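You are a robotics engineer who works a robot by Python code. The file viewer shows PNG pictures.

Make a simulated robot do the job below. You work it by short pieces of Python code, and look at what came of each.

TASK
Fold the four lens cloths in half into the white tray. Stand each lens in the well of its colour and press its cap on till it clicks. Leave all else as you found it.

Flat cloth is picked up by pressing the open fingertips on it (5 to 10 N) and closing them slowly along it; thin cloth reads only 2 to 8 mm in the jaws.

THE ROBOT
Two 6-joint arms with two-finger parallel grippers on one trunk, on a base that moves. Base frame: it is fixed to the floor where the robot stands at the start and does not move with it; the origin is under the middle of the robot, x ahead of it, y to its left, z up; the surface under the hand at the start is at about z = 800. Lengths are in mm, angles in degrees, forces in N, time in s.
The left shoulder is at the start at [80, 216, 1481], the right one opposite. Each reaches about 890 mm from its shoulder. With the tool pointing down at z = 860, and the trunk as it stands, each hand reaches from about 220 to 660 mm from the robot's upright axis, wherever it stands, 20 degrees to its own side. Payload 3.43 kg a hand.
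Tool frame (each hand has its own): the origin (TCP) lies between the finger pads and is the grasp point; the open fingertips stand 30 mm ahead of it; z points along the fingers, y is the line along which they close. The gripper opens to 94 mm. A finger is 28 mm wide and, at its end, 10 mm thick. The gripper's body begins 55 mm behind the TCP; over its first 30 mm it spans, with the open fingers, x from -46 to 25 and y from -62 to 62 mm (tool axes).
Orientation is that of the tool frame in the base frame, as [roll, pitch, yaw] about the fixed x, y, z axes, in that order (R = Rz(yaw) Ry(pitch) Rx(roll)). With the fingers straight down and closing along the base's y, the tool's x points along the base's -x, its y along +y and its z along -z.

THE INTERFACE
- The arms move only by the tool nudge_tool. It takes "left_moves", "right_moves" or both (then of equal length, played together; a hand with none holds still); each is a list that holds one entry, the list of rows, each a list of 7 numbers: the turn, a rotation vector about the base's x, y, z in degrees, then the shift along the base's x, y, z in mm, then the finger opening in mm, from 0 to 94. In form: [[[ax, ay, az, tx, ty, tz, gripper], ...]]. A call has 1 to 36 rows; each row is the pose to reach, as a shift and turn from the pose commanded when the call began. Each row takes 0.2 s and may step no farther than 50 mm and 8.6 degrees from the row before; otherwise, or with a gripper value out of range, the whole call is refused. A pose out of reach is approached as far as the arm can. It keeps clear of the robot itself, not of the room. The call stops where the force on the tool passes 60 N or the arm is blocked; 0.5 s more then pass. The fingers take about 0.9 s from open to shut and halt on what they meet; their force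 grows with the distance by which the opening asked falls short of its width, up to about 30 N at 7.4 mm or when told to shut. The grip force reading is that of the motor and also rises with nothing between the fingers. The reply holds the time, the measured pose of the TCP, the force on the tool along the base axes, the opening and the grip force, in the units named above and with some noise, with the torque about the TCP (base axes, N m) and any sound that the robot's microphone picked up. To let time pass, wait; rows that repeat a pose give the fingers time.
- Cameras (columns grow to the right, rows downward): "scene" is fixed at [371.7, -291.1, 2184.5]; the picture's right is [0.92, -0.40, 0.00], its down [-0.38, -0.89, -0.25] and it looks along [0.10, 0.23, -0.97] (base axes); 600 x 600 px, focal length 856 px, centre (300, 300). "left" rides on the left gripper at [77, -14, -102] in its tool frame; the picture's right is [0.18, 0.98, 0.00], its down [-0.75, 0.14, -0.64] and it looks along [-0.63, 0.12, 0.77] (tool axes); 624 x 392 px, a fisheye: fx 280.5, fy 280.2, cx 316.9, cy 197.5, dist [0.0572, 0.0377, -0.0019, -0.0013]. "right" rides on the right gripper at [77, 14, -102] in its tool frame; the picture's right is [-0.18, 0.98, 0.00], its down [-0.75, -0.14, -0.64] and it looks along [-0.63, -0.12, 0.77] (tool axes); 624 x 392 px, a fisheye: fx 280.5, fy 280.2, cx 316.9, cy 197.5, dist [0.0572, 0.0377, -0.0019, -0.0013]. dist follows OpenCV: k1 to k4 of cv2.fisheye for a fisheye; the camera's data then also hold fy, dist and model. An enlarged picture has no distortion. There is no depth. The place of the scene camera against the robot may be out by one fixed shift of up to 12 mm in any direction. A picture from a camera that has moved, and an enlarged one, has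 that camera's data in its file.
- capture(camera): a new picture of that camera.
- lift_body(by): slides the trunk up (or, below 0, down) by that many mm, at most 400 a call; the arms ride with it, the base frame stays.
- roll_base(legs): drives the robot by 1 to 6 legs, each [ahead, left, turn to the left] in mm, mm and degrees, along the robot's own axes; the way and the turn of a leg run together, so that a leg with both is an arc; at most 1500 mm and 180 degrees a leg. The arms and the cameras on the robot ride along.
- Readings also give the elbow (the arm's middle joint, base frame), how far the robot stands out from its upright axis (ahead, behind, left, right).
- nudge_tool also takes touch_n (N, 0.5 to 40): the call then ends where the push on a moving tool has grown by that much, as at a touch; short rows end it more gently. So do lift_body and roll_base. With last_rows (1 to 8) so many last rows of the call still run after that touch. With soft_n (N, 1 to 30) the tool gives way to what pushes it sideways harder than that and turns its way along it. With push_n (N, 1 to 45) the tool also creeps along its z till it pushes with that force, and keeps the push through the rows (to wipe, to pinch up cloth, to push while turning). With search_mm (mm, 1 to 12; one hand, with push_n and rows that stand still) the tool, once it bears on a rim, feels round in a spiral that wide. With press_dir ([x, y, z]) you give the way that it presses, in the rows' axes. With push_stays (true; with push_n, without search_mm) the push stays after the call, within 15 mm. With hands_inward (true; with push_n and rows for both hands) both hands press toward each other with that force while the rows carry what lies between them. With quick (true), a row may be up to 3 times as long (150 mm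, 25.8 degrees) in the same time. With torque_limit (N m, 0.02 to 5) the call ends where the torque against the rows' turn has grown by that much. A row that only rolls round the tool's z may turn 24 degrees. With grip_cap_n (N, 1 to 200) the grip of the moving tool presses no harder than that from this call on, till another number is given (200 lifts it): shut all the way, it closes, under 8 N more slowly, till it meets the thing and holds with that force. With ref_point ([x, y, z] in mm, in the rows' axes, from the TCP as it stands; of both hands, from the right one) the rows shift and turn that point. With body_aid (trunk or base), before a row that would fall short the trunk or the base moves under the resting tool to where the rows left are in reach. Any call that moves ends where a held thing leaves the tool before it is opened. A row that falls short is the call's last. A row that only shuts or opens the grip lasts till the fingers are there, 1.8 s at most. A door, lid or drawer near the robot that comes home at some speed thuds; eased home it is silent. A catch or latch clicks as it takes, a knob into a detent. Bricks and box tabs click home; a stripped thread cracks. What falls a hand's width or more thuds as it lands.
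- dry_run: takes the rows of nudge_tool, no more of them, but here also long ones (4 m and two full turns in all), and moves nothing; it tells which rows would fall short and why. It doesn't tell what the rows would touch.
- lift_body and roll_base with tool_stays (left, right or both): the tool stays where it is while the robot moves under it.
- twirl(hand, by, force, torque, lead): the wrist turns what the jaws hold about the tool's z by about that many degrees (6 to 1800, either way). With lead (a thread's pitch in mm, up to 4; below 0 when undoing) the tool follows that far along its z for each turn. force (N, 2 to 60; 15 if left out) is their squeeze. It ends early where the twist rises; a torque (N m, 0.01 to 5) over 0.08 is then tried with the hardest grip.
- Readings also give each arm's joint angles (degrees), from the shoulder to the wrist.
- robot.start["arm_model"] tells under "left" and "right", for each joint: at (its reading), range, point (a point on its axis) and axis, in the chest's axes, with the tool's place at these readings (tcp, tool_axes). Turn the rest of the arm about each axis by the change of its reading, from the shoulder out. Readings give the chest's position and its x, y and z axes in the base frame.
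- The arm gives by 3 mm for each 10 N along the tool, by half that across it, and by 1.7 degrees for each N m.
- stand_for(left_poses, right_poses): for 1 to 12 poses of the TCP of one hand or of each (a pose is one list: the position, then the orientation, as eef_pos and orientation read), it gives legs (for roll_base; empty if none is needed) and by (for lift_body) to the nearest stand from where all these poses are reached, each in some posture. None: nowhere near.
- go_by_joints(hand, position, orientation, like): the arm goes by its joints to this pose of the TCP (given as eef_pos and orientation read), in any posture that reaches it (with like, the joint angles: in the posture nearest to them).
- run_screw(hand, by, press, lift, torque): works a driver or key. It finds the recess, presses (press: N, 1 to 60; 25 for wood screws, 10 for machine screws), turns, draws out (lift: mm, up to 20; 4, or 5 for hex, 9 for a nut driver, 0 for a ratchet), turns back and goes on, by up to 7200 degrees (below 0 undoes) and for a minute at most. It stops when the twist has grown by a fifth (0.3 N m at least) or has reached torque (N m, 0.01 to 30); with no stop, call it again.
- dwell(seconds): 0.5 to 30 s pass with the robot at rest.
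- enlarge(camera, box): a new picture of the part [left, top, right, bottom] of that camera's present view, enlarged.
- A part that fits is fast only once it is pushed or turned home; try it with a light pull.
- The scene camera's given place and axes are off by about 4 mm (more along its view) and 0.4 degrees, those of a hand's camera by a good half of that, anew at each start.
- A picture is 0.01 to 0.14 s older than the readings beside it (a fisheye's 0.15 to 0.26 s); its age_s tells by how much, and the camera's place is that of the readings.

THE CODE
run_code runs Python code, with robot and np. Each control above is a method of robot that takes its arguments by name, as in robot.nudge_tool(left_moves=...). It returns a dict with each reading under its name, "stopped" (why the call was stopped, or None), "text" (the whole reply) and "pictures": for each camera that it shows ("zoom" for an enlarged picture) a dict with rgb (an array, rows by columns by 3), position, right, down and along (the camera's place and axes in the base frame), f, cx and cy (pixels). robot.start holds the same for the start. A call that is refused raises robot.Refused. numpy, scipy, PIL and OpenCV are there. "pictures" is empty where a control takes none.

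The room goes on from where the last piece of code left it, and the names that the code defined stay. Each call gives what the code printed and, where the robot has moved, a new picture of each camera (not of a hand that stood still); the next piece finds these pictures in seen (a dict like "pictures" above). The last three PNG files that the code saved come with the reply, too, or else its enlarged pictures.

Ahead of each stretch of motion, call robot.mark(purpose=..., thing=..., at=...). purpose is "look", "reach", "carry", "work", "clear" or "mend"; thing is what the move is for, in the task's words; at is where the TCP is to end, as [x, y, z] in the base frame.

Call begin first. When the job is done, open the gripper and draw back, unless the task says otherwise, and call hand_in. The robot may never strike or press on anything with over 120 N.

Request:
begin()

```text
The code runs in /workdir/runs/start0.
t: 0.0
left_eef_pos: [530.1, 313.3, 1039.3]
left_orientation: [180.0, 0.0, 180.0]
left_wrist_force: [0.0, 0.0, 0.0]
left_ft_torque: [0.0, 0.0, 0.0]
left_width: 94.0
left_gripper_force: 0.0
left_joint angles: [12.2, 19.3, 0.0, 94.4, 0.0, -113.7, -12.3]
left_elbow: [231.0, 248.0, 1151.0]
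right_eef_pos: [514.1, -104.8, 1019.0]
right_orientation: [-180.0, -0.1, 180.0]
right_wrist_force: [0.0, 0.0, 0.0]
right_ft_torque: [0.0, 0.0, 0.0]
right_width: 94.0
right_gripper_force: 0.0
right_joint angles: [-14.3, 16.5, 0.0, 94.7, 0.0, -111.3, 14.3]
right_elbow: [214.0, -181.0, 1144.0]
trunk travel left (down, up): [-812.0, 28.0]
robot x, y, heading: [1.1, 0.0, -0.0]
stands out: [580.0, 330.0, 380.0, 300.0]
chest position: [0.4, 0.1, 1480.6]
chest axes: [[1.0, 0.0, -0.0002], [0.0, 1.0, 0.0], [0.0002, 0.0, 1.0]]
at 0 s; pictures: scene, right, left
```

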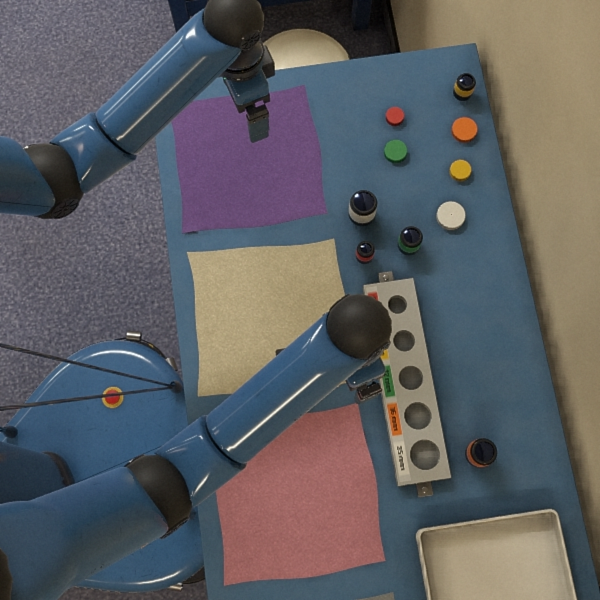

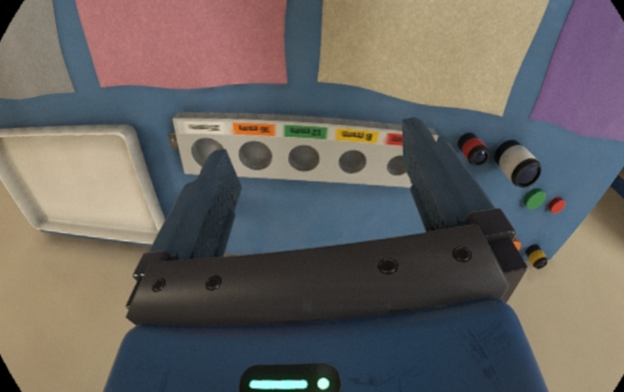

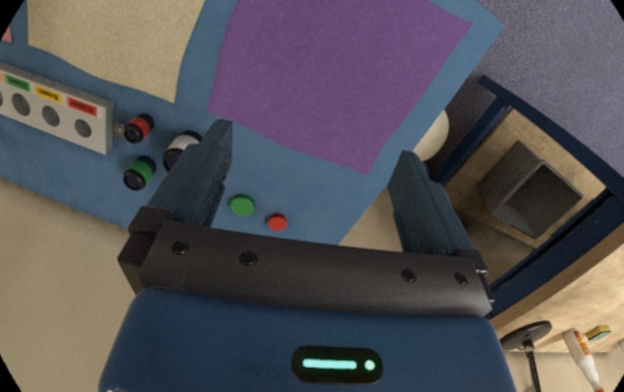

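```python
import numpy as np, cv2, json
from PIL import Image
S=robot.start
print(S.keys())
for k,v in S.items():
    if k not in('pictures','text'): print(k,v)
for c,p in S['pictures'].items():
    print(c,{k:(v if k!='rgb' else v.shape) for k,v in p.items()})
def save(p,name,s=1):
    im=Image.fromarray(p['rgb'] if isinstance(p,dict) else p)
    if s!=1: im=im.resize((int(im.width*s),int(im.height*s)),Image.LANCZOS)
    im.save(name)
z1=robot.enlarge(camera='scene',box=[330,50,520,280])
z2=robot.enlarge(camera='scene',box=[330,260,560,520])
z3=robot.enlarge(camera='scene',box=[380,420,600,600])
for z in (z1,z2,z3):
    p=z['pictures']['zoom'];print({k:(v if k!='rgb' else v.shape) for k,v in p.items()})
```

```text
dict_keys(['stopped', 'text', 't', 'left_eef_pos', 'left_orientation', 'left_wrist_force', 'left_ft_torque', 'left_width', 'left_gripper_force', 'left_joint angles', 'left_elbow', 'right_eef_pos', 'right_orientation', 'right_wrist_force', 'right_ft_torque', 'right_width', 'right_gripper_force', 'right_joint angles', 'right_elbow', 'trunk travel left (down, up)', 'robot x, y, heading', 'stands out', 'chest position', 'chest axes', 'pictures', 'arm_model'])
stopped None
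t 0.0
left_eef_pos [530.1, 313.3, 1039.3]
left_orientation [180.0, 0.0, 180.0]
left_wrist_force [0.0, 0.0, 0.0]
left_ft_torque [0.0, 0.0, 0.0]
left_width 94.0
left_gripper_force 0.0
left_joint angles [12.2, 19.3, 0.0, 94.4, 0.0, -113.7, -12.3]
left_elbow [231.0, 248.0, 1151.0]
right_eef_pos [514.1, -104.8, 1019.0]
right_orientation [-180.0, -0.1, 180.0]
right_wrist_force [0.0, 0.0, 0.0]
right_ft_torque [0.0, 0.0, 0.0]
right_width 94.0
right_gripper_force 0.0
right_joint angles [-14.3, 16.5, 0.0, 94.7, 0.0, -111.3, 14.3]
right_elbow [214.0, -181.0, 1144.0]
trunk travel left (down, up) [-812.0, 28.0]
robot x, y, heading [1.1, 0.0, -0.0]
stands out [580.0, 330.0, 380.0, 300.0]
chest position [0.4, 0.1, 1480.6]
chest axes [[1.0, 0.0, -0.0002], [0.0, 1.0, 0.0], [0.0002, 0.0, 1.0]]
arm_model {'left': {'at': [12.24, 19.29, 0.0, 94.39, 0.0, -113.69, -12.25], 'range': [[-107.0, 107.0], [-66.0, 124.0], [0.0, 0.0], [2.0, 147.0], [-164.0, 164.0], [-115.0, 115.0], [-172.0, 172.0]], 'point': [[79.6, 215.6, 102.1], [79.6, 215.6, 0.2], [114.8, 223.2, -102.4], [230.9, 248.4, -329.6], [336.4, 271.3, -322.6], [529.6, 313.2, -235.8], [529.6, 313.2, -305.8]], 'axis': [[-0.0002, 0.0, 1.0], [0.212, -0.9773, 0.0], [0.0, 0.0, 0.0], [0.212, -0.9773, 0.0], [-0.8949, -0.1942, -0.4019], [0.212, -0.9773, 0.0], [-0.0002, -0.0001, 1.0]], 'slides': [False, False, False, False, False, False, False], 'tcp': [529.6, 313.2, -440.8], 'tool_axes': [[-1.0, 0.0002, -0.0002], [0.0002, 1.0, 0.0001], [0.0002, 0.0001, -1.0]]}, 'right': {'at': [-14.31, 16.52, 0.0, 94.7, 0.02, -111.28, 14.32], 'range': [[-107.0, 107.0], [-66.0, 124.0], [0.0, 0.0], [2.0, 147.0], [-164.0, 164.0], [-115.0, 115.0], [-172.0, 172.0]], 'point': [[79.6, -215.7, 102.1], [79.6, -215.7, 0.2], [109.6, -208.0, -104.0], [214.0, -181.4, -336.7], [318.7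, -154.7, -334.4], [513.8, -104.9, -256.2], [513.7, -104.9, -326.2]], 'axis': [[0.0002, 0.0, -1.0], [0.2472, -0.969, 0.0], [0.0, 0.0, 0.0], [0.2472, -0.969, 0.0], [0.9032, 0.2304, 0.3622], [0.2473, -0.9689, -0.0003], [-0.0008, 0.0001, -1.0]], 'slides': [False, False, False, False, False, False, False], 'tcp': [513.6, -104.9, -461.2], 'tool_axes': [[-1.0, 0.0, 0.0008], [0.0, 1.0, 0.0001], [-0.0008, 0.0001, -1.0]]}}
scene {'position': array([ 371.7, -291.1, 2184.5]), 'right': array([ 0.9177, -0.3974,  0.    ]), 'down': array([-0.3846, -0.8882, -0.2515]), 'along': array([ 0.1   ,  0.2308, -0.9678]), 'f': 856.1, 'cx': 300.0, 'cy': 300.0, 'age_s': 0.034, 'rgb': (600, 600, 3)}
right {'position': array([ 436.8,  -90.7, 1121.2]), 'right': array([ 0.183 ,  0.9831, -0.0013]), 'down': array([ 0.7555, -0.1398,  0.64  ]), 'along': array([ 0.629 , -0.1181, -0.7683]), 'f': 280.5, 'cx': 316.9, 'cy': 197.5, 'fy': 280.2, 'dist': array([ 0.0572,  0.0377, -0.0019, -0.0013]), 'model': 'fisheye', 'age_s': 0.227, 'rgb': (392, 624, 3)}
left {'position': array([ 453.2,  298.9, 1141.5]), 'right': array([-1.850e-01,  9.827e-01, -5.000e-04]), 'down': array([0.7547, 0.1424, 0.6404]), 'along': array([ 0.6294,  0.1181, -0.768 ]), 'f': 280.5, 'cx': 316.9, 'cy': 197.5, 'fy': 280.2, 'dist': array([ 0.0572,  0.0377, -0.0019, -0.0013]), 'model': 'fisheye', 'age_s': 0.166, 'rgb': (392, 624, 3)}
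{'position': array([ 371.7, -291.1, 2184.5]), 'right': array([ 0.9177, -0.3974,  0.    ]), 'down': array([-0.3846, -0.8882, -0.2515]), 'along': array([ 0.1   ,  0.2308, -0.9678]), 'f': 2233.4, 'cx': -26.1, 'cy': 652.2, 'age_s': 0.034, 'rgb': (600, 600, 3)}
{'position': array([ 371.7, -291.1, 2184.5]), 'right': array([ 0.9177, -0.3974,  0.    ]), 'down': array([-0.3846, -0.8882, -0.2515]), 'along': array([ 0.1   ,  0.2308, -0.9678]), 'f': 1975.7, 'cx': -34.6, 'cy': 92.3, 'age_s': 0.034, 'rgb': (600, 600, 3)}
{'position': array([ 371.7, -291.1, 2184.5]), 'right': array([ 0.9177, -0.3974,  0.    ]), 'down': array([-0.3846, -0.8882, -0.2515]), 'along': array([ 0.1   ,  0.2308, -0.9678]), 'f': 2335.0, 'cx': -218.2, 'cy': -218.2, 'age_s': 0.034, 'rgb': (600, 600, 3)}
at 0 s; pictures: 002_zoom.png, 003_zoom.png, 004_zoom.png
```

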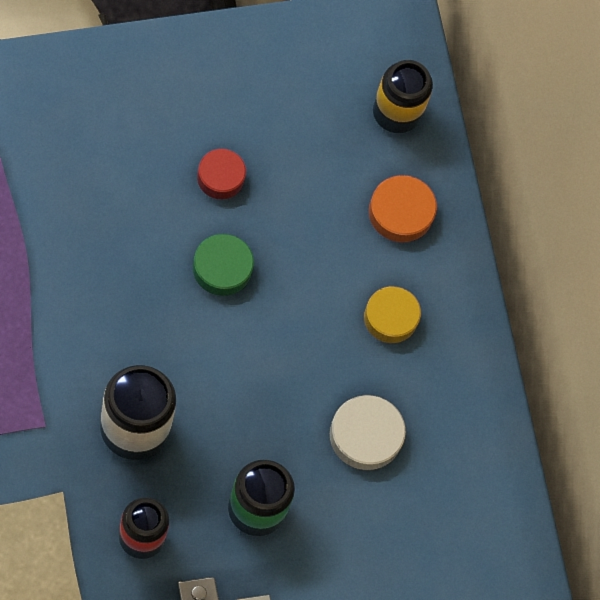

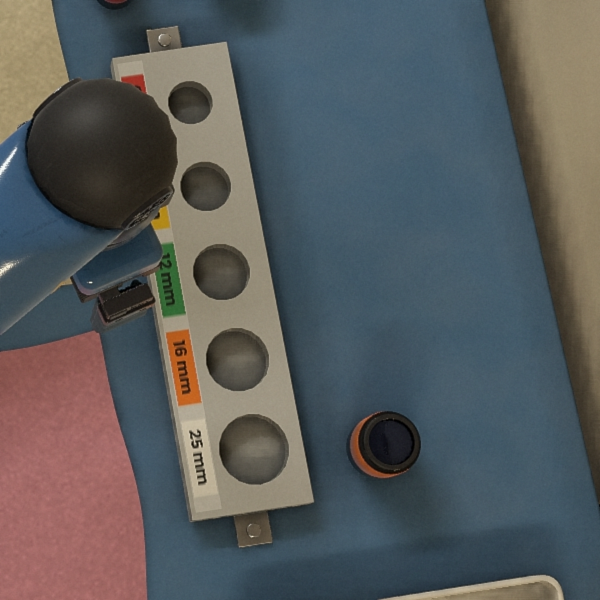

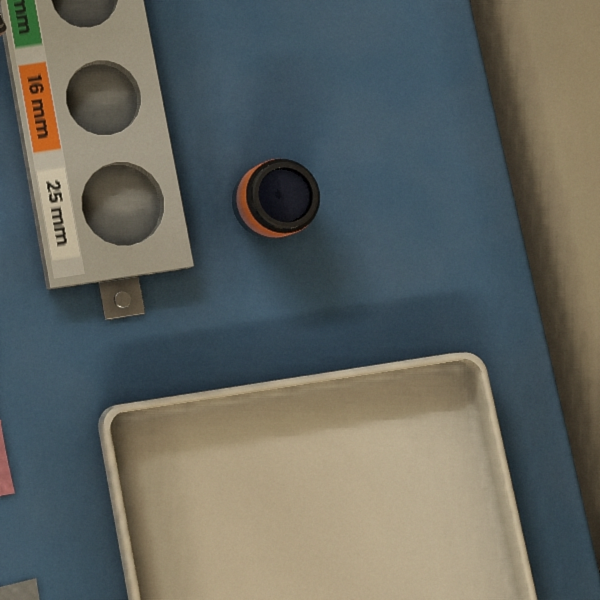

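```python
from scipy.spatial.transform import Rotation as Rot
from PIL import ImageDraw
def ray(p,u,v):
    x=(u-p['cx'])/p['f']; y=(v-p['cy'])/p.get('fy',p['f'])
    if p.get('model')=='fisheye':
        td=np.hypot(x,y); k=p['dist']; th=td
        for _ in range(20):
            f=th*(1+k[0]*th**2+k[1]*th**4+k[2]*th**6+k[3]*th**8)-td
            df=1+3*k[0]*th**2+5*k[1]*th**4+7*k[2]*th**6+9*k[3]*th**8
            th-=f/df
        s=np.sin(th)/max(td,1e-9); d=np.array([x*s,y*s,np.cos(th)])
    else: d=np.array([x,y,1.])
    d=d[0]*np.array(p['right'])+d[1]*np.array(p['down'])+d[2]*np.array(p['along'])
    return d/np.linalg.norm(d)
def hit(p,u,v,z):
    d=ray(p,u,v); o=np.array(p['position']); return o+d*(z-o[2])/d[2]
def proj(p,P):
    P=np.asarray(P,float)-np.array(p['position'])
    x=P@np.array(p['right']);y=P@np.array(p['down']);z=P@np.array(p['along'])
    if p.get('model')=='fisheye':
        r=np.hypot(x,y);th=np.arctan2(r,z);k=p['dist']
        td=th*(1+k[0]*th**2+k[1]*th**4+k[2]*th**6+k[3]*th**8)
        td=np.where(th>1.6,10,td)
        s=td/np.maximum(r,1e-9)
        return np.stack([p['cx']+p['f']*x*s,p['cy']+p['fy']*y*s],-1)
    return np.stack([p['cx']+p['f']*x/z,p['cy']+p['f']*y/z],-1)
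def tri(obs):
    A=np.zeros((3,3));b=np.zeros(3)
    for p,u,v in obs:
        d=ray(p,u,v);M=np.eye(3)-np.outer(d,d);A+=M;b+=M@np.array(p['position'])
    X=np.linalg.solve(A,b)
    return X,[float(np.linalg.norm(np.cross(X-np.array(p['position']),ray(p,u,v)))) for p,u,v in obs]
def ortho(p,z,xr,yr,res=1.0,grid=50):
    # picture up = +x, picture left = +y
    xs=np.arange(xr[1],xr[0],-res);ys=np.arange(yr[1],yr[0],-res)
    X,Y=np.meshgrid(xs,ys,indexing='ij')
    uv=proj(p,np.stack([X,Y,np.full_like(X,z)],-1)).astype(np.float32)
    im=cv2.remap(p['rgb'],uv[...,0],uv[...,1],cv2.INTER_CUBIC)
    im=Image.fromarray(im);d=ImageDraw.Draw(im,'RGBA')
    if grid:
        for x in np.arange(np.ceil(xr[0]/grid)*grid,xr[1],grid):
            r=(xr[1]-x)/res;d.line([(0,r),(im.width,r)],fill=(255,255,255,60));d.text((2,r),str(int(x)),fill=(255,255,0,255))
        for y in np.arange(np.ceil(yr[0]/grid)*grid,yr[1],grid):
            c=(yr[1]-y)/res;d.line([(c,0),(c,im.height)],fill=(255,255,255,60));d.text((c+2,2),str(int(y)),fill=(255,255,0,255))
    return im
P0=S['pictures']
for c in P0: ortho(P0[c],800,(100,1000),(-900,600),1.1).save(f'o_{c}.png')
```

```text
at 0 s; pictures: o_scene.png, o_right.png, o_left.png
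```

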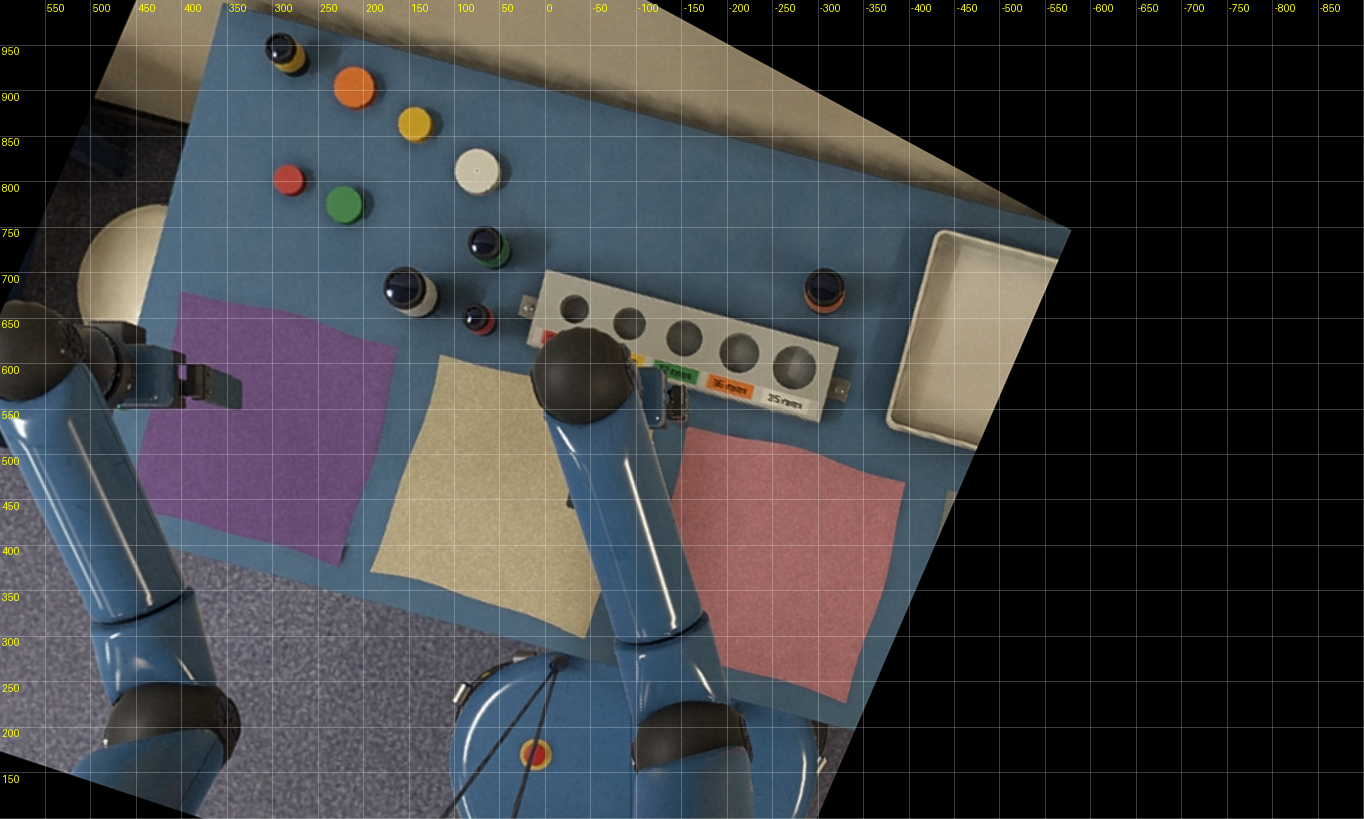

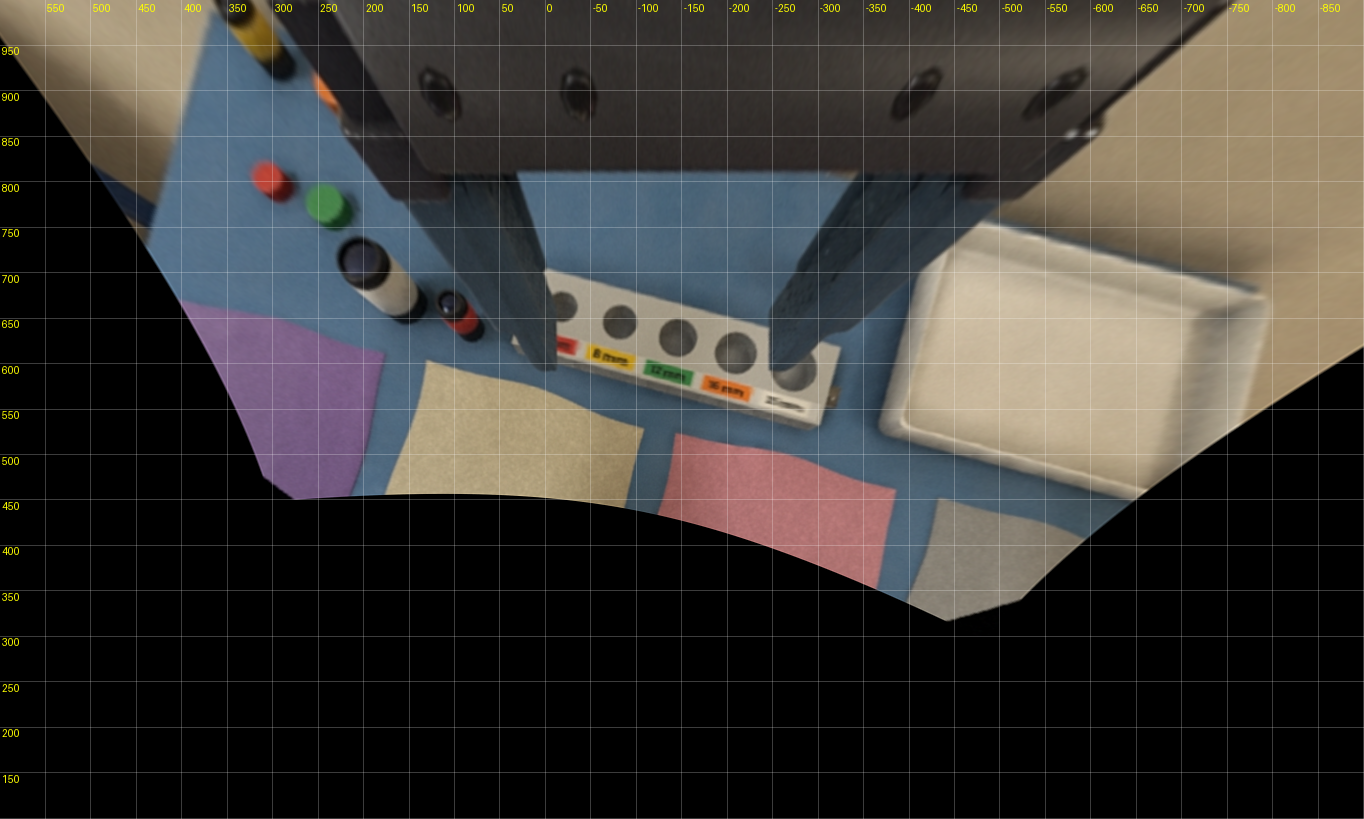

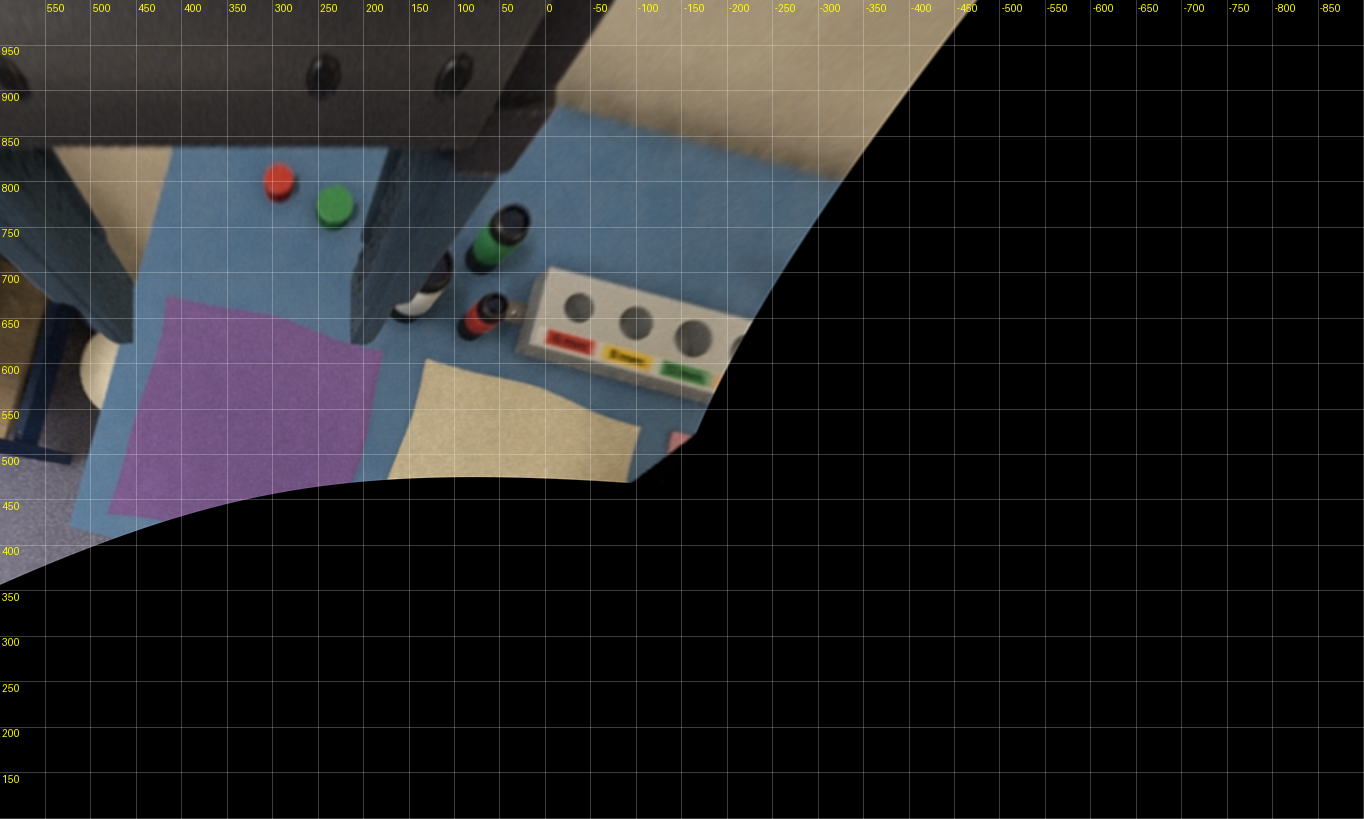

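```python
za=robot.enlarge(camera='scene',box=[0,300,300,600])['pictures']['zoom']
zb=robot.enlarge(camera='right',box=[0,60,220,280])['pictures']['zoom']
zc=robot.enlarge(camera='left',box=[380,0,624,260])['pictures']['zoom']
```

```text
at 0 s; pictures: 005_zoom.png, 006_zoom.png, 007_zoom.png
```

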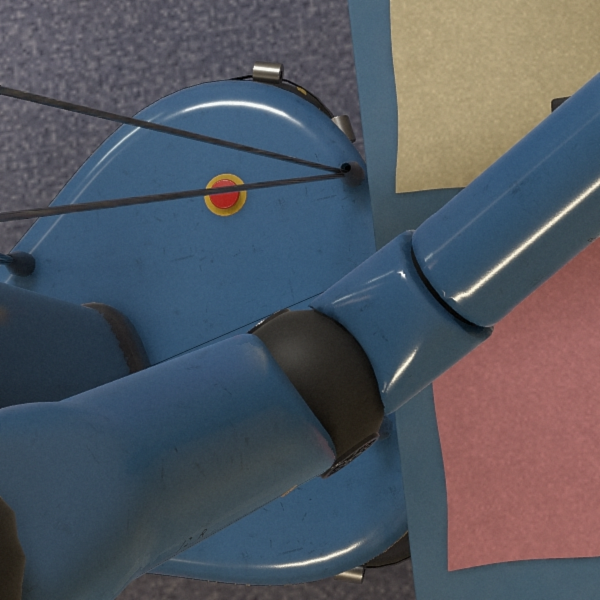

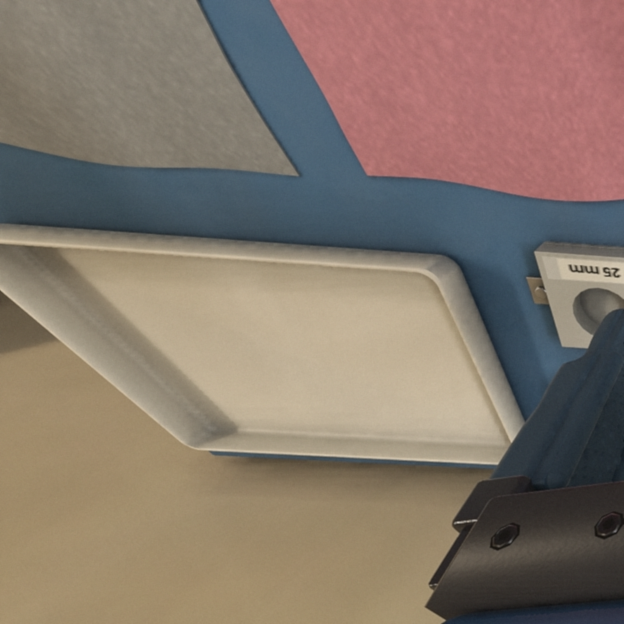

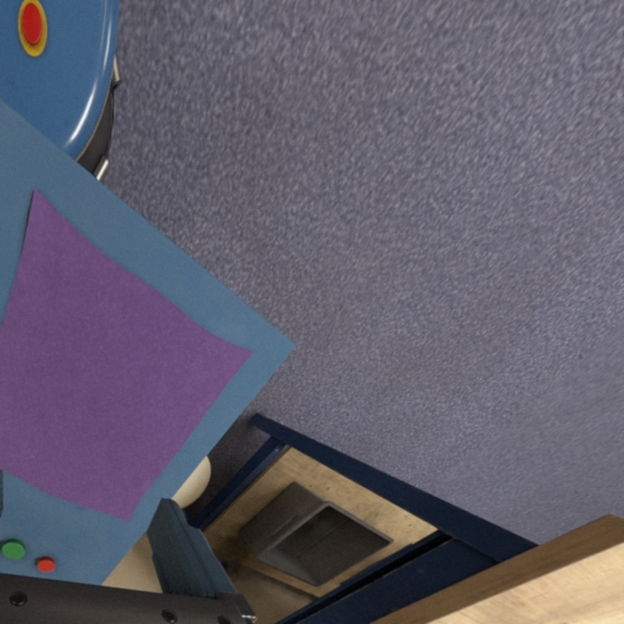

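```python
ps=P0['scene']
for z in (150,200,250,300,350):
    print(z,'foot',hit(ps,175,386,z).round(),'foot2',hit(ps,10,432,z).round(),'estop',hit(ps,113,397,z).round(),'leftedge',hit(ps,110,341,z).round(),'rightedge',hit(ps,140,590,z).round())
for z in (400,600,800,1000): print(z,hit(ps,0,346,z).round(),hit(ps,0,408,z).round())
zd=robot.enlarge(camera='scene',box=[0,320,200,520])['pictures']['zoom']
ze=robot.enlarge(camera='right',box=[120,0,520,60])['pictures']['zoom']
zf=robot.enlarge(camera='left',box=[0,0,330,60])['pictures']['zoom']
```

```text
150 foot [223. 118. 150.] foot2 [-174.  171.  150.] estop [ 78. 152. 150.] leftedge [118. 283. 150.] rightedge [ -18. -283.  150.]
200 foot [227. 108. 200.] foot2 [-161.  159.  200.] estop [ 85. 141. 200.] leftedge [124. 269. 200.] rightedge [  -9. -283.  200.]
250 foot [230.  98. 250.] foot2 [-148.  148.  250.] estop [ 92. 130. 250.] leftedge [131. 255. 250.] rightedge [   1. -283.  250.]
300 foot [234.  88. 300.] foot2 [-134.  137.  300.] estop [ 99. 119. 300.] leftedge [137. 241. 300.] rightedge [  11. -284.  300.]
350 foot [238.  78. 350.] foot2 [-121.  125.  350.] estop [106. 108. 350.] leftedge [143. 226. 350.] rightedge [  20. -284.  350.]
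400 [-69. 295. 400.] [-111.  170.  400.]
600 [-19. 229. 600.] [-56. 118. 600.]
800 [ 30. 164. 800.] [ -2.  66. 800.]
1000 [  79.   98. 1000.] [  52.   15. 1000.]
at 0 s; pictures: 008_zoom.png, 009_zoom.png, 010_zoom.png
```

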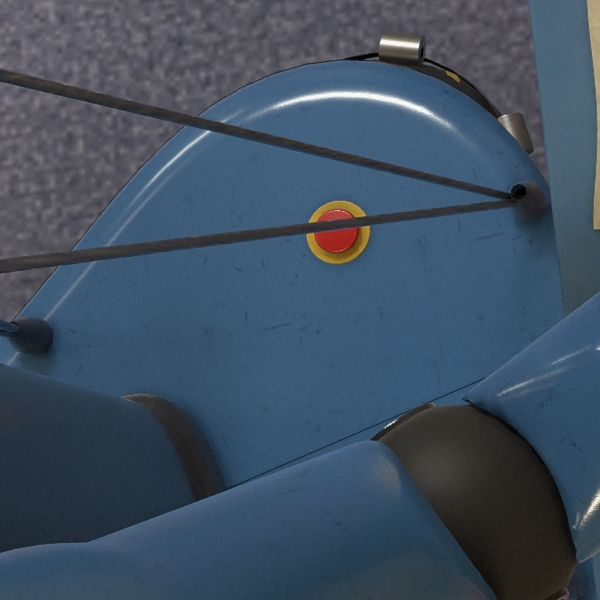

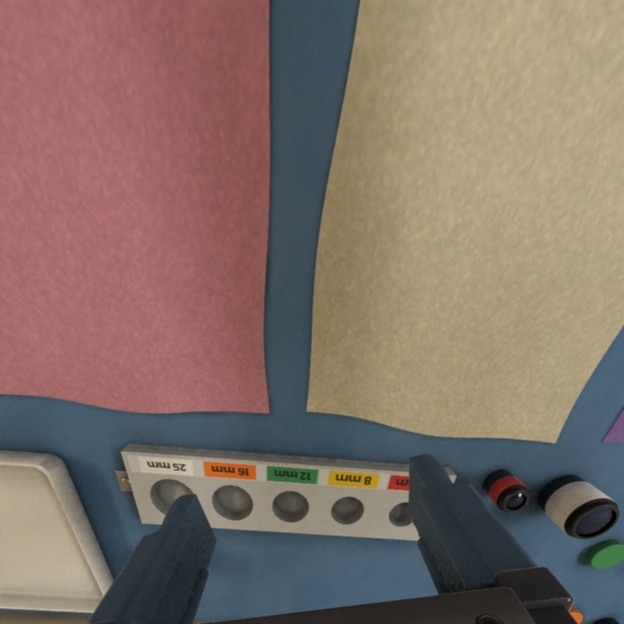

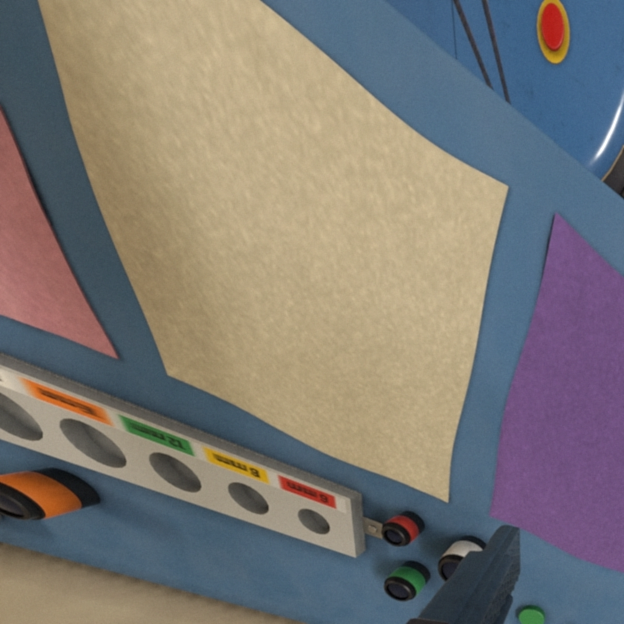

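```python
def plane(p,a,b):
    n=np.cross(ray(p,*a),ray(p,*b));n/=np.linalg.norm(n);return n,n@np.array(p['position'])
for sa in [((515,197),(0,75)),((515,205),(0,265))]:
    for la in [((453,0),(489,85)),((484,0),(508,102))]:
        n1,d1=plane(zd,*sa);n2,d2=plane(zf,*la)
        print([np.linalg.solve(np.array([n1,n2,[0,0,1]]),[d1,d2,z]).round().tolist() for z in (250,500,800)])
print('estop',tri([(zd,337,232),(zf,552,25)]))
TH=np.radians(-15.0)
U=np.array([np.cos(TH),np.sin(TH),0]);V=np.array([-np.sin(TH),np.cos(TH),0]);Z=np.array([0,0,1.])
def uv(P): P=np.asarray(P,float);return np.array([P@U,P@V,P[2]])
def W(u,v,z): return U*u+V*v+Z*z
def orthoT(p,z,ur,vr,res=1.0,grid=50):
    us=np.arange(ur[1],ur[0],-res);vs=np.arange(vr[1],vr[0],-res)
    A,B=np.meshgrid(us,vs,indexing='ij')
    q=proj(p,A[...,None]*U+B[...,None]*V+Z*z).astype(np.float32)
    im=cv2.remap(p['rgb'],q[...,0],q[...,1],cv2.INTER_CUBIC)
    im=Image.fromarray(im);d=ImageDraw.Draw(im,'RGBA')
    if grid:
        for x in np.arange(np.ceil(ur[0]/grid)*grid,ur[1],grid):
            r=(ur[1]-x)/res;d.line([(0,r),(im.width,r)],fill=(255,255,255,60));d.text((2,r),str(int(x)),fill=(255,255,0,255))
        for y in np.arange(np.ceil(vr[0]/grid)*grid,vr[1],grid):
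            c=(vr[1]-y)/res;d.line([(c,0),(c,im.height)],fill=(255,255,255,60));d.text((c+2,2),str(int(y)),fill=(255,255,0,255))
    return im
zg=robot.enlarge(camera='right',box=[0,0,200,130])['pictures']['zoom']
zh=robot.enlarge(camera='right',box=[0,100,180,280])['pictures']['zoom']
orthoT(ps,800,(230,900),(-650,650),1.0).save('a.png')
orthoT(zg,800,(230,900),(-650,50),1.0).save('b.png')
save(zh,'c.png',1.5)
```

```text
[[216.0, 107.0, 250.0], [194.0, 87.0, 500.0], [167.0, 63.0, 800.0]]
[[221.0, 104.0, 250.0], [167.0, 107.0, 500.0], [102.0, 112.0, 800.0]]
[[208.0, 100.0, 250.0], [170.0, 67.0, 500.0], [125.0, 28.0, 800.0]]
[[210.0, 99.0, 250.0], [113.0, 84.0, 500.0], [-4.0, 66.0, 800.0]]
estop (array([ 82.82139767, 135.67380164, 250.02072575]), [9.157020314742853, 9.15702031474274])
at 0 s; pictures: a.png, b.png, c.png
```

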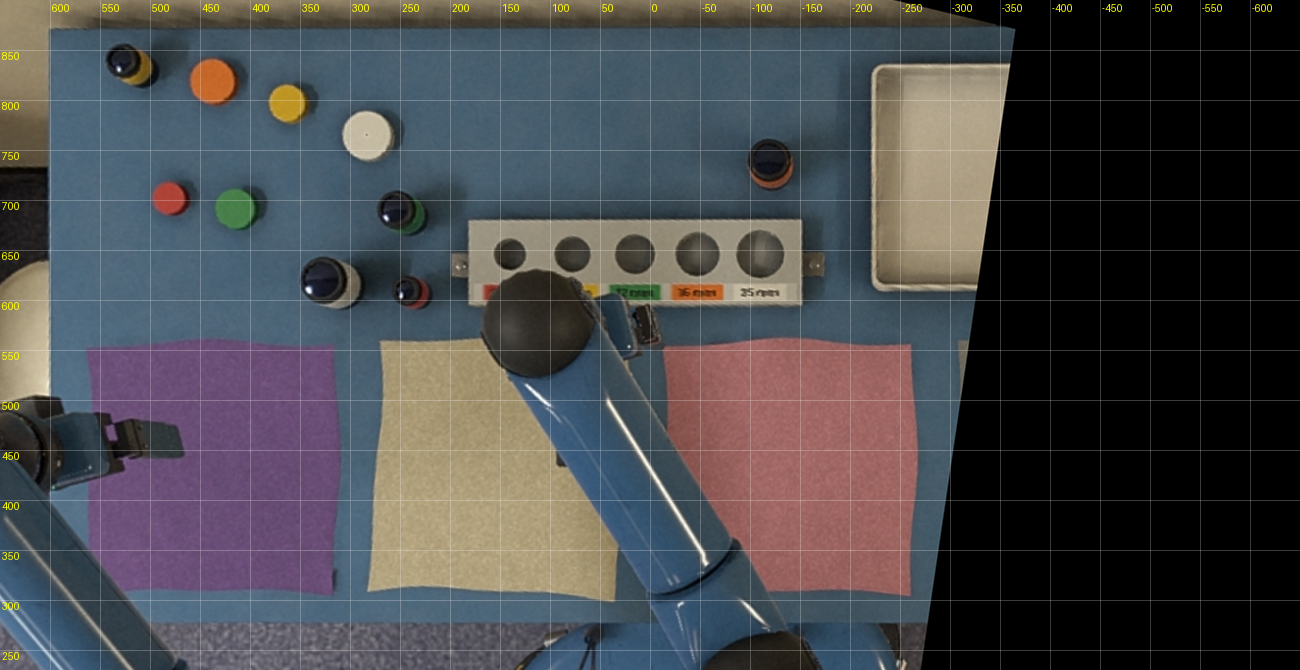

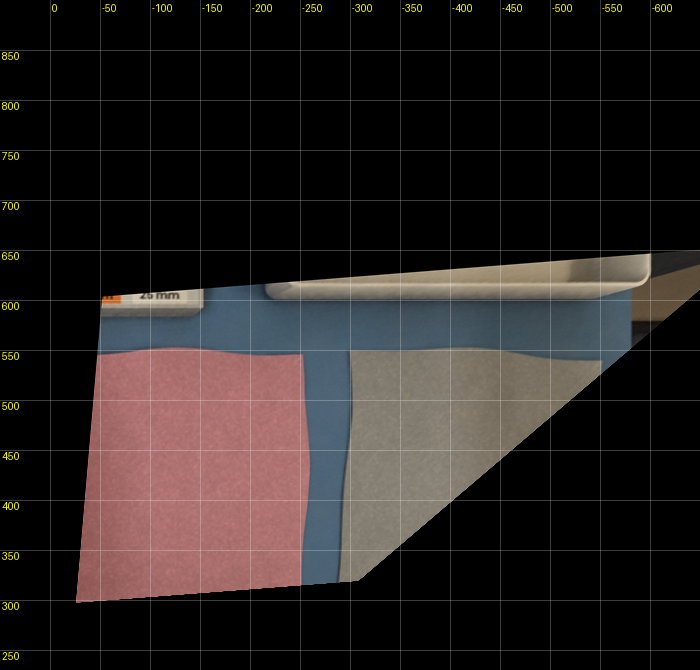

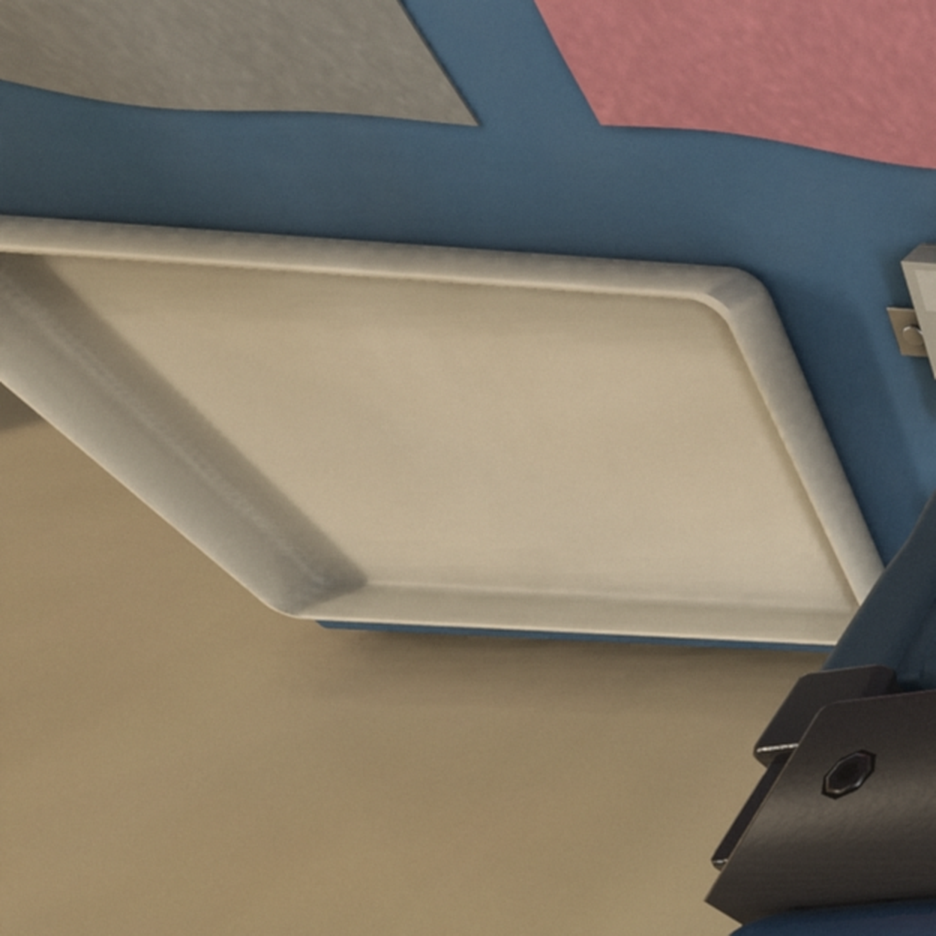

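```python
from scipy.optimize import least_squares
AM=S['arm_model']
def fk(side,q):
    m=AM[side];R=np.eye(3);t=np.zeros(3);pts=[]
    for i in range(7):
        a=np.array(m['axis'][i]);p=np.array(m['point'][i])
        pts.append(R@p+t)
        if np.linalg.norm(a)<.5: continue
        Ri=Rot.from_rotvec(a/np.linalg.norm(a)*np.radians(q[i]-m['at'][i])).as_matrix()
        t=R@(p-Ri@p)+t;R=R@Ri
    return R@np.array(m['tcp'])+t,R@np.array(m['tool_axes']).T,pts
IDX=[0,1,3,4,5,6]
def ik(side,P,R,base,q0=None):
    # base=(x,y,heading,chest z)
    Rb=Rot.from_euler('z',base[2],degrees=True).as_matrix();c=np.array([base[0],base[1],base[3]])
    Pl=Rb.T@(np.array(P)-c);Rl=Rb.T@R
    m=AM[side];lo=np.array(m['range'])[IDX,0];hi=np.array(m['range'])[IDX,1]
    def full(x): q=np.zeros(7);q[IDX]=x;return q
    def f(x):
        p,r,_=fk(side,full(x));return np.r_[p-Pl,200*Rot.from_matrix(r@Rl.T).as_rotvec()]
    x0=np.clip(np.array(m['at'] if q0 is None else q0)[IDX],lo+1,hi-1)
    s=least_squares(f,x0,bounds=(lo,hi))
    q=full(s.x);_,_,pts=fk(side,q)
    return q,np.linalg.norm(s.fun),Rb@pts[3]+c
R0=np.diag([-1.,1,-1])
def RT(yaw=0,tilt=0,tiltu=0):
    # tool down, yaw in table frame (0: camera toward the robot), tilt>0: fingers point away from the robot
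    return Rot.from_rotvec(U*np.radians(tiltu)).as_matrix()@Rot.from_rotvec(-V*np.radians(tilt)).as_matrix()@Rot.from_euler('z',yaw-15,degrees=True).as_matrix()@R0
print(RT(0,30)[:,2]@U, RT(-90)[:,0]@V)
def B(u,v,h,z): p=W(u,v,0);return (p[0],p[1],h-15,z)
def rep(side,u,v,z,R,b):
    q,e,el=ik(side,W(u,v,z),R,b);return f"{side[0]} e={e:.0f} q={q[IDX].round().astype(int).tolist()} elbow={uv(el).round().astype(int).tolist()}"
for cz in (1400,1350,1300):
  for bu in (40,):
    b=B(bu,-280,0,cz);print('chest',cz,'bu',bu)
    for name,u,vc,z,t in [('pink',423,-130,830,0),('pinkup',423,-130,980,0),('grayup',423,-420,980,10),('gray',423,-420,830,0),('trayhigh',770,-380,960,25),('traylow',670,-380,845,25)]:
        print(' ',name,rep('left',u,vc+95,z,RT(-90,t),b),'|',rep('right',u,vc-95,z,RT(90,t),b))
orthoT(zh,829,(560,900),(-620,-150),0.5).save('a.png')
```

```text
0.5 1.0
chest 1400 bu 40
  pink l e=0 q=[6, -8, 105, 0, -96, -96] elbow=[105, -66, 1036] | r e=0 q=[-42, 8, 87, 0, -95, -48] elbow=[185, -438, 1046]
  pinkup l e=26 q=[6, -7, 129, 0, -115, -96] elbow=[111, -65, 1036] | r e=19 q=[-42, 10, 110, 0, -115, -48] elbow=[194, -430, 1050]
  grayup l e=0 q=[-44, 8, 114, -8, -114, -49] elbow=[180, -123, 1046] | r e=0 q=[4, -8, 132, 1, -114, -94] elbow=[104, -494, 1036]
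  gray l e=0 q=[-41, 7, 88, 0, -95, -49] elbow=[181, -117, 1045] | r e=0 q=[4, -8, 105, 0, -96, -94] elbow=[104, -495, 1036]
  trayhigh l e=0 q=[-21, 46, 45, -10, -68, -67] elbow=[387, -169, 1176] | r e=0 q=[-2, 36, 63, -1, -74, -88] elbow=[364, -487, 1130]
  traylow l e=0 q=[-25, 28, 57, -12, -63, -61] elbow=[301, -151, 1096] | r e=0 q=[-3, 18, 72, -1, -65, -87] elbow=[266, -489, 1067]
chest 1350 bu 40
  pink l e=0 q=[6, -8, 113, 0, -105, -96] elbow=[109, -65, 986] | r e=0 q=[-42, 8, 95, 0, -103, -48] elbow=[186, -436, 997]
  pinkup l e=53 q=[6, -8, 136, 0, -115, -96] elbow=[104, -66, 986] | r e=47 q=[-42, 9, 117, 0, -115, -48] elbow=[191, -432, 999]
  grayup l e=25 q=[-44, 8, 121, -8, -115, -50] elbow=[180, -123, 996] | r e=23 q=[4, -9, 139, 1, -115, -94] elbow=[103, -494, 986]
  gray l e=0 q=[-41, 7, 96, 0, -104, -49] elbow=[182, -118, 995] | r e=0 q=[4, -8, 113, 0, -105, -94] elbow=[108, -495, 986]
  trayhigh l e=0 q=[-21, 46, 54, -9, -77, -68] elbow=[386, -169, 1125] | r e=0 q=[-2, 38, 70, -1, -83, -88] elbow=[370, -487, 1085]
  traylow l e=0 q=[-25, 26, 68, -11, -72, -63] elbow=[295, -148, 1042] | r e=0 q=[-3, 18, 82, -1, -74, -87] elbow=[264, -489, 1016]
chest 1300 bu 40
  pink l e=0 q=[6, -6, 120, 0, -115, -96] elbow=[120, -64, 936] | r e=0 q=[-42, 10, 102, 0, -112, -48] elbow=[193, -430, 949]
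  pinkup l e=79 q=[6, -9, 143, 0, -115, -96] elbow=[102, -66, 936] | r e=73 q=[-42, 9, 123, 0, -115, -48] elbow=[192, -432, 949]
  grayup l e=51 q=[-45, 8, 127, -9, -115, -51] elbow=[181, -125, 946] | r e=50 q=[4, -9, 146, 1, -115, -94] elbow=[102, -494, 936]
  gray l e=0 q=[-41, 9, 104, 0, -112, -49] elbow=[190, -125, 948] | r e=0 q=[4, -6, 121, 0, -115, -94] elbow=[120, -496, 936]
  trayhigh l e=0 q=[-21, 47, 61, -9, -85, -70] elbow=[392, -171, 1082] | r e=0 q=[-2, 40, 75, -1, -90, -88] elbow=[380, -486, 1046]
  traylow l e=0 q=[-25, 27, 77, -11, -81, -65] elbow=[297, -149, 993] | r e=0 q=[-3, 19, 89, -1, -83, -88] elbow=[270, -489, 968]
at 0 s; pictures: a.png
```

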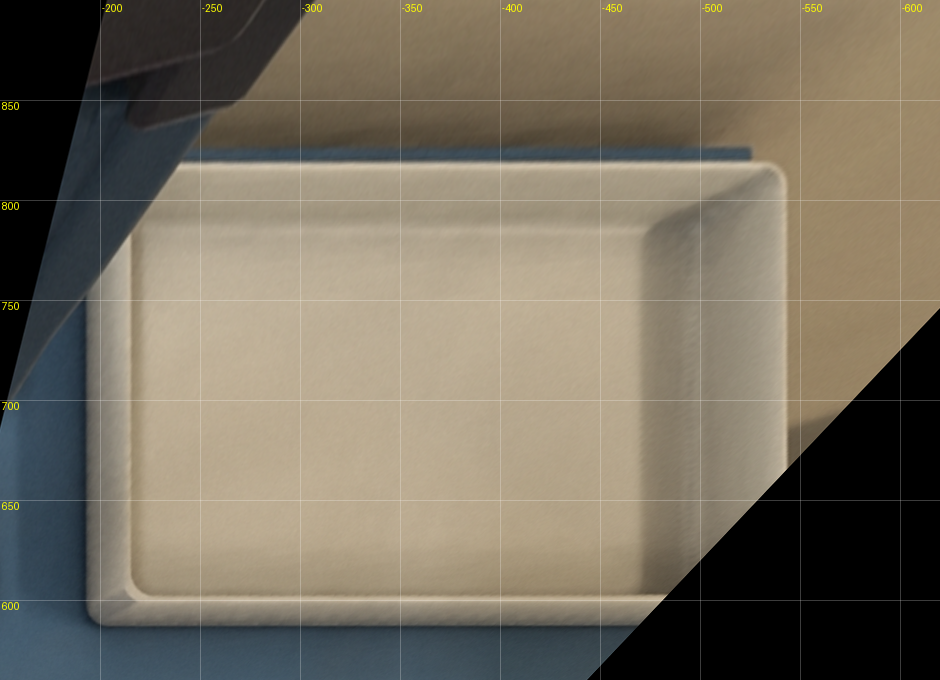

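```python
def show(p,z,ur,vr,res,name,grid=50): orthoT(p,z,ur,vr,res,grid).save(name)
zi=robot.enlarge(camera='scene',box=[160,215,370,425])['pictures']['zoom']
show(zi,801,(270,600),(-20,340),0.5,'a.png')
show(zf,801,(270,600),(-20,340),0.5,'b.png')
show(ze,801,(270,600),(-20,340),0.5,'c.png')

last=S
def pose(side,r=None):
    r=r or last
    return np.array(r[side+'_eef_pos'],float),Rot.from_euler('xyz',r[side+'_orientation'],degrees=True).as_matrix()
GR={'left':94.,'right':94.}
from scipy.ndimage import gaussian_filter1d
from scipy.spatial.transform import Slerp
def plan(wps,v=42.,w=7.5,smooth=0.8,ease=True,nmin=1,start=None):
    # wps: {side:[(P,R,grip[,speed]),...]}; returns absolute poses per row
    sides=list(wps);n=len(wps[sides[0]])
    full={s:[((*pose(s),GR[s]) if start is None else start[s])]+list(wps[s]) for s in sides}
    T=[0.]
    for i in range(n):
        d=0.3
        for s in sides:
            a,b=full[s][i],full[s][i+1];vv=b[3] if len(b)>3 else v
            d=max(d,np.linalg.norm(np.array(b[0])-a[0])/vv,np.degrees(Rot.from_matrix(b[1]@a[1].T).magnitude())/w)
        T.append(T[-1]+d)
    T=np.array(T);dt=0.02;pad=3*smooth
    tt=np.arange(-pad,T[-1]+pad+dt,dt);tc=np.clip(tt,0,T[-1])
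    t0,t1=(-smooth,T[-1]+1.6*smooth) if ease else (0,T[-1])
    N=max(nmin,int(np.ceil(t1-t0)));ts=np.linspace(t0,t1,N+1)[1:]
    out={}
    for s in sides:
        Ps=np.array([x[0] for x in full[s]],float);Gs=np.array([x[2] for x in full[s]],float)
        Q=Slerp(T,Rot.from_matrix([x[1] for x in full[s]]))(tc).as_quat()
        for i in range(1,len(Q)):
            if Q[i]@Q[i-1]<0:Q[i]*=-1
        X=np.c_[np.stack([np.interp(tc,T,Ps[:,k]) for k in range(3)],1),Q,np.interp(tc,T,Gs)]
        if smooth>0:X=gaussian_filter1d(X,smooth/dt,axis=0,mode='nearest')
        Y=np.stack([np.interp(ts,tt,X[:,k]) for k in range(8)],1)
        L=[(y[:3],Rot.from_quat(y[3:7]).as_matrix(),float(np.clip(y[7],0,94))) for y in Y]
        L[-1]=(Ps[-1],full[s][-1][1],Gs[-1]);out[s]=L
    return out
def torows(L,P,R):
    return [[*map(float,np.degrees(Rot.from_matrix(r@R.T).as_rotvec())),*map(float,p-P),float(g)] for p,r,g in L]
def status(r=None,sides=('left','right')):
    r=r or last
    for s in sides:
        P,R=pose(s,r);print(s,'uvz',uv(P).round(1),'z_t',uv(R[:,2]).round(3),'F',r[s+'_wrist_force'],'w',r[s+'_width'],'gf',r[s+'_gripper_force'],'q',r[s+'_joint angles'])
    ex=[l for l in r['text'].split('\n') if not l.startswith(('left_','right_','chest axes','stands out','trunk travel'))]
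    print('stopped',r['stopped'],'|',' ; '.join(ex))
def nudge(rows,**kw):
    global last
    last=robot.nudge_tool(**{s+'_moves':[rows[s]] for s in rows},**kw)
    for s in rows: GR[s]=rows[s][-1][6]
    return last
def run(pl,dry=False,**kw):
    sides=list(pl);N=len(pl[sides[0]]);ref={s:pose(s) for s in sides}
    if dry:
        for i in range(0,N,36):
            r=robot.dry_run(**{s+'_moves':[torows(pl[s][i:i+36],*ref[s])] for s in sides});print(N,r['text'])
        return
    k=int(np.ceil(N/36));m=int(np.ceil(N/k))
    for i in range(0,N,m):
        r=nudge({s:torows(pl[s][i:i+m],*ref[s]) for s in sides},**kw)
        if r['stopped']: break
        ref={s:pl[s][min(i+m,N)-1][:2] for s in sides}
    return r
for cz in (1481,1440):
  for bu in (60,):
    b=B(bu,-280,0,cz);print('chest',cz,'bu',bu)
    for name,u,vc,z,t in [('pink',423,-130,830,0),('pinkup',423,-130,980,10),('grayup',423,-420,980,10),('gray',423,-420,830,0),('trayhigh',785,-377,960,20),('traytouch',780,-377,930,20),('traylow',665,-377,842,30)]:
        print(' ',name,rep('left',u,vc+95,z,RT(-90,t),b),'|',rep('right',u,vc-95,z,RT(90,t),b))
b=(1,0,0,1481)
for z in (830,990):print(rep('left',423,255,z,RT(-90),b),rep('right',423,65,z,RT(90),b))
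```

```text
chest 1481 bu 60
  pink l e=0 q=[6, -10, 91, 0, -82, -96] elbow=[116, -67, 1118] | r e=0 q=[-44, 8, 72, 0, -80, -46] elbow=[202, -436, 1127]
  pinkup l e=0 q=[7, -16, 123, 1, -97, -97] elbow=[75, -72, 1123] | r e=0 q=[-48, 3, 105, -7, -101, -44] elbow=[176, -456, 1121]
  grayup l e=0 q=[-46, 1, 106, -7, -101, -45] elbow=[171, -98, 1120] | r e=0 q=[4, -16, 124, 1, -97, -94] elbow=[74, -491, 1123]
  gray l e=0 q=[-43, 7, 74, 0, -80, -47] elbow=[197, -117, 1125] | r e=0 q=[4, -10, 91, 0, -82, -94] elbow=[115, -494, 1118]
  trayhigh l e=11 q=[-21, 56, 12, -9, -48, -65] elbow=[439, -177, 1307] | r e=0 q=[-2, 41, 41, -1, -62, -87] elbow=[406, -485, 1232]
  traytouch l e=20 q=[-21, 53, 12, -9, -44, -64] elbow=[431, -175, 1293] | r e=0 q=[-2, 43, 32, -1, -55, -87] elbow=[413, -484, 1241]
  traylow l e=0 q=[-27, 27, 41, -20, -42, -51] elbow=[314, -154, 1174] | r e=0 q=[-3, 15, 60, -2, -45, -86] elbow=[267, -489, 1140]
chest 1440 bu 60
  pink l e=0 q=[6, -11, 100, 0, -89, -96] elbow=[108, -68, 1077] | r e=0 q=[-44, 6, 82, 0, -88, -46] elbow=[195, -443, 1084]
  pinkup l e=0 q=[7, -14, 130, 1, -105, -96] elbow=[87, -71, 1080] | r e=0 q=[-48, 4, 111, -8, -108, -45] elbow=[183, -449, 1081]
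  grayup l e=0 q=[-46, 3, 112, -8, -108, -46] elbow=[179, -105, 1080] | r e=0 q=[4, -14, 130, 1, -105, -94] elbow=[85, -491, 1080]
  gray l e=0 q=[-43, 5, 83, 0, -88, -47] elbow=[190, -111, 1082] | r e=0 q=[4, -11, 100, 0, -89, -94] elbow=[107, -493, 1077]
  trayhigh l e=0 q=[-21, 53, 26, -8, -60, -66] elbow=[430, -174, 1249] | r e=0 q=[-2, 39, 52, -1, -71, -88] elbow=[397, -485, 1182]
  traytouch l e=3 q=[-21, 57, 12, -9, -50, -65] elbow=[441, -179, 1271] | r e=0 q=[-2, 39, 47, -1, -66, -87] elbow=[396, -485, 1182]
  traylow l e=0 q=[-27, 22, 56, -17, -53, -56] elbow=[292, -143, 1119] | r e=0 q=[-3, 12, 71, -2, -53, -86] elbow=[252, -489, 1094]
l e=0 q=[-11, 10, 70, 0, -79, -94] elbow=[118, 235, 1130] r e=0 q=[-26, 6, 74, 0, -80, -49] elbow=[192, -137, 1125]
l e=0 q=[-11, 8, 100, 0, -109, -94] elbow=[111, 235, 1128] r e=0 q=[-26, 6, 104, 0, -109, -49] elbow=[188, -140, 1124]
at 0 s; pictures: a.png, b.png, c.png
```

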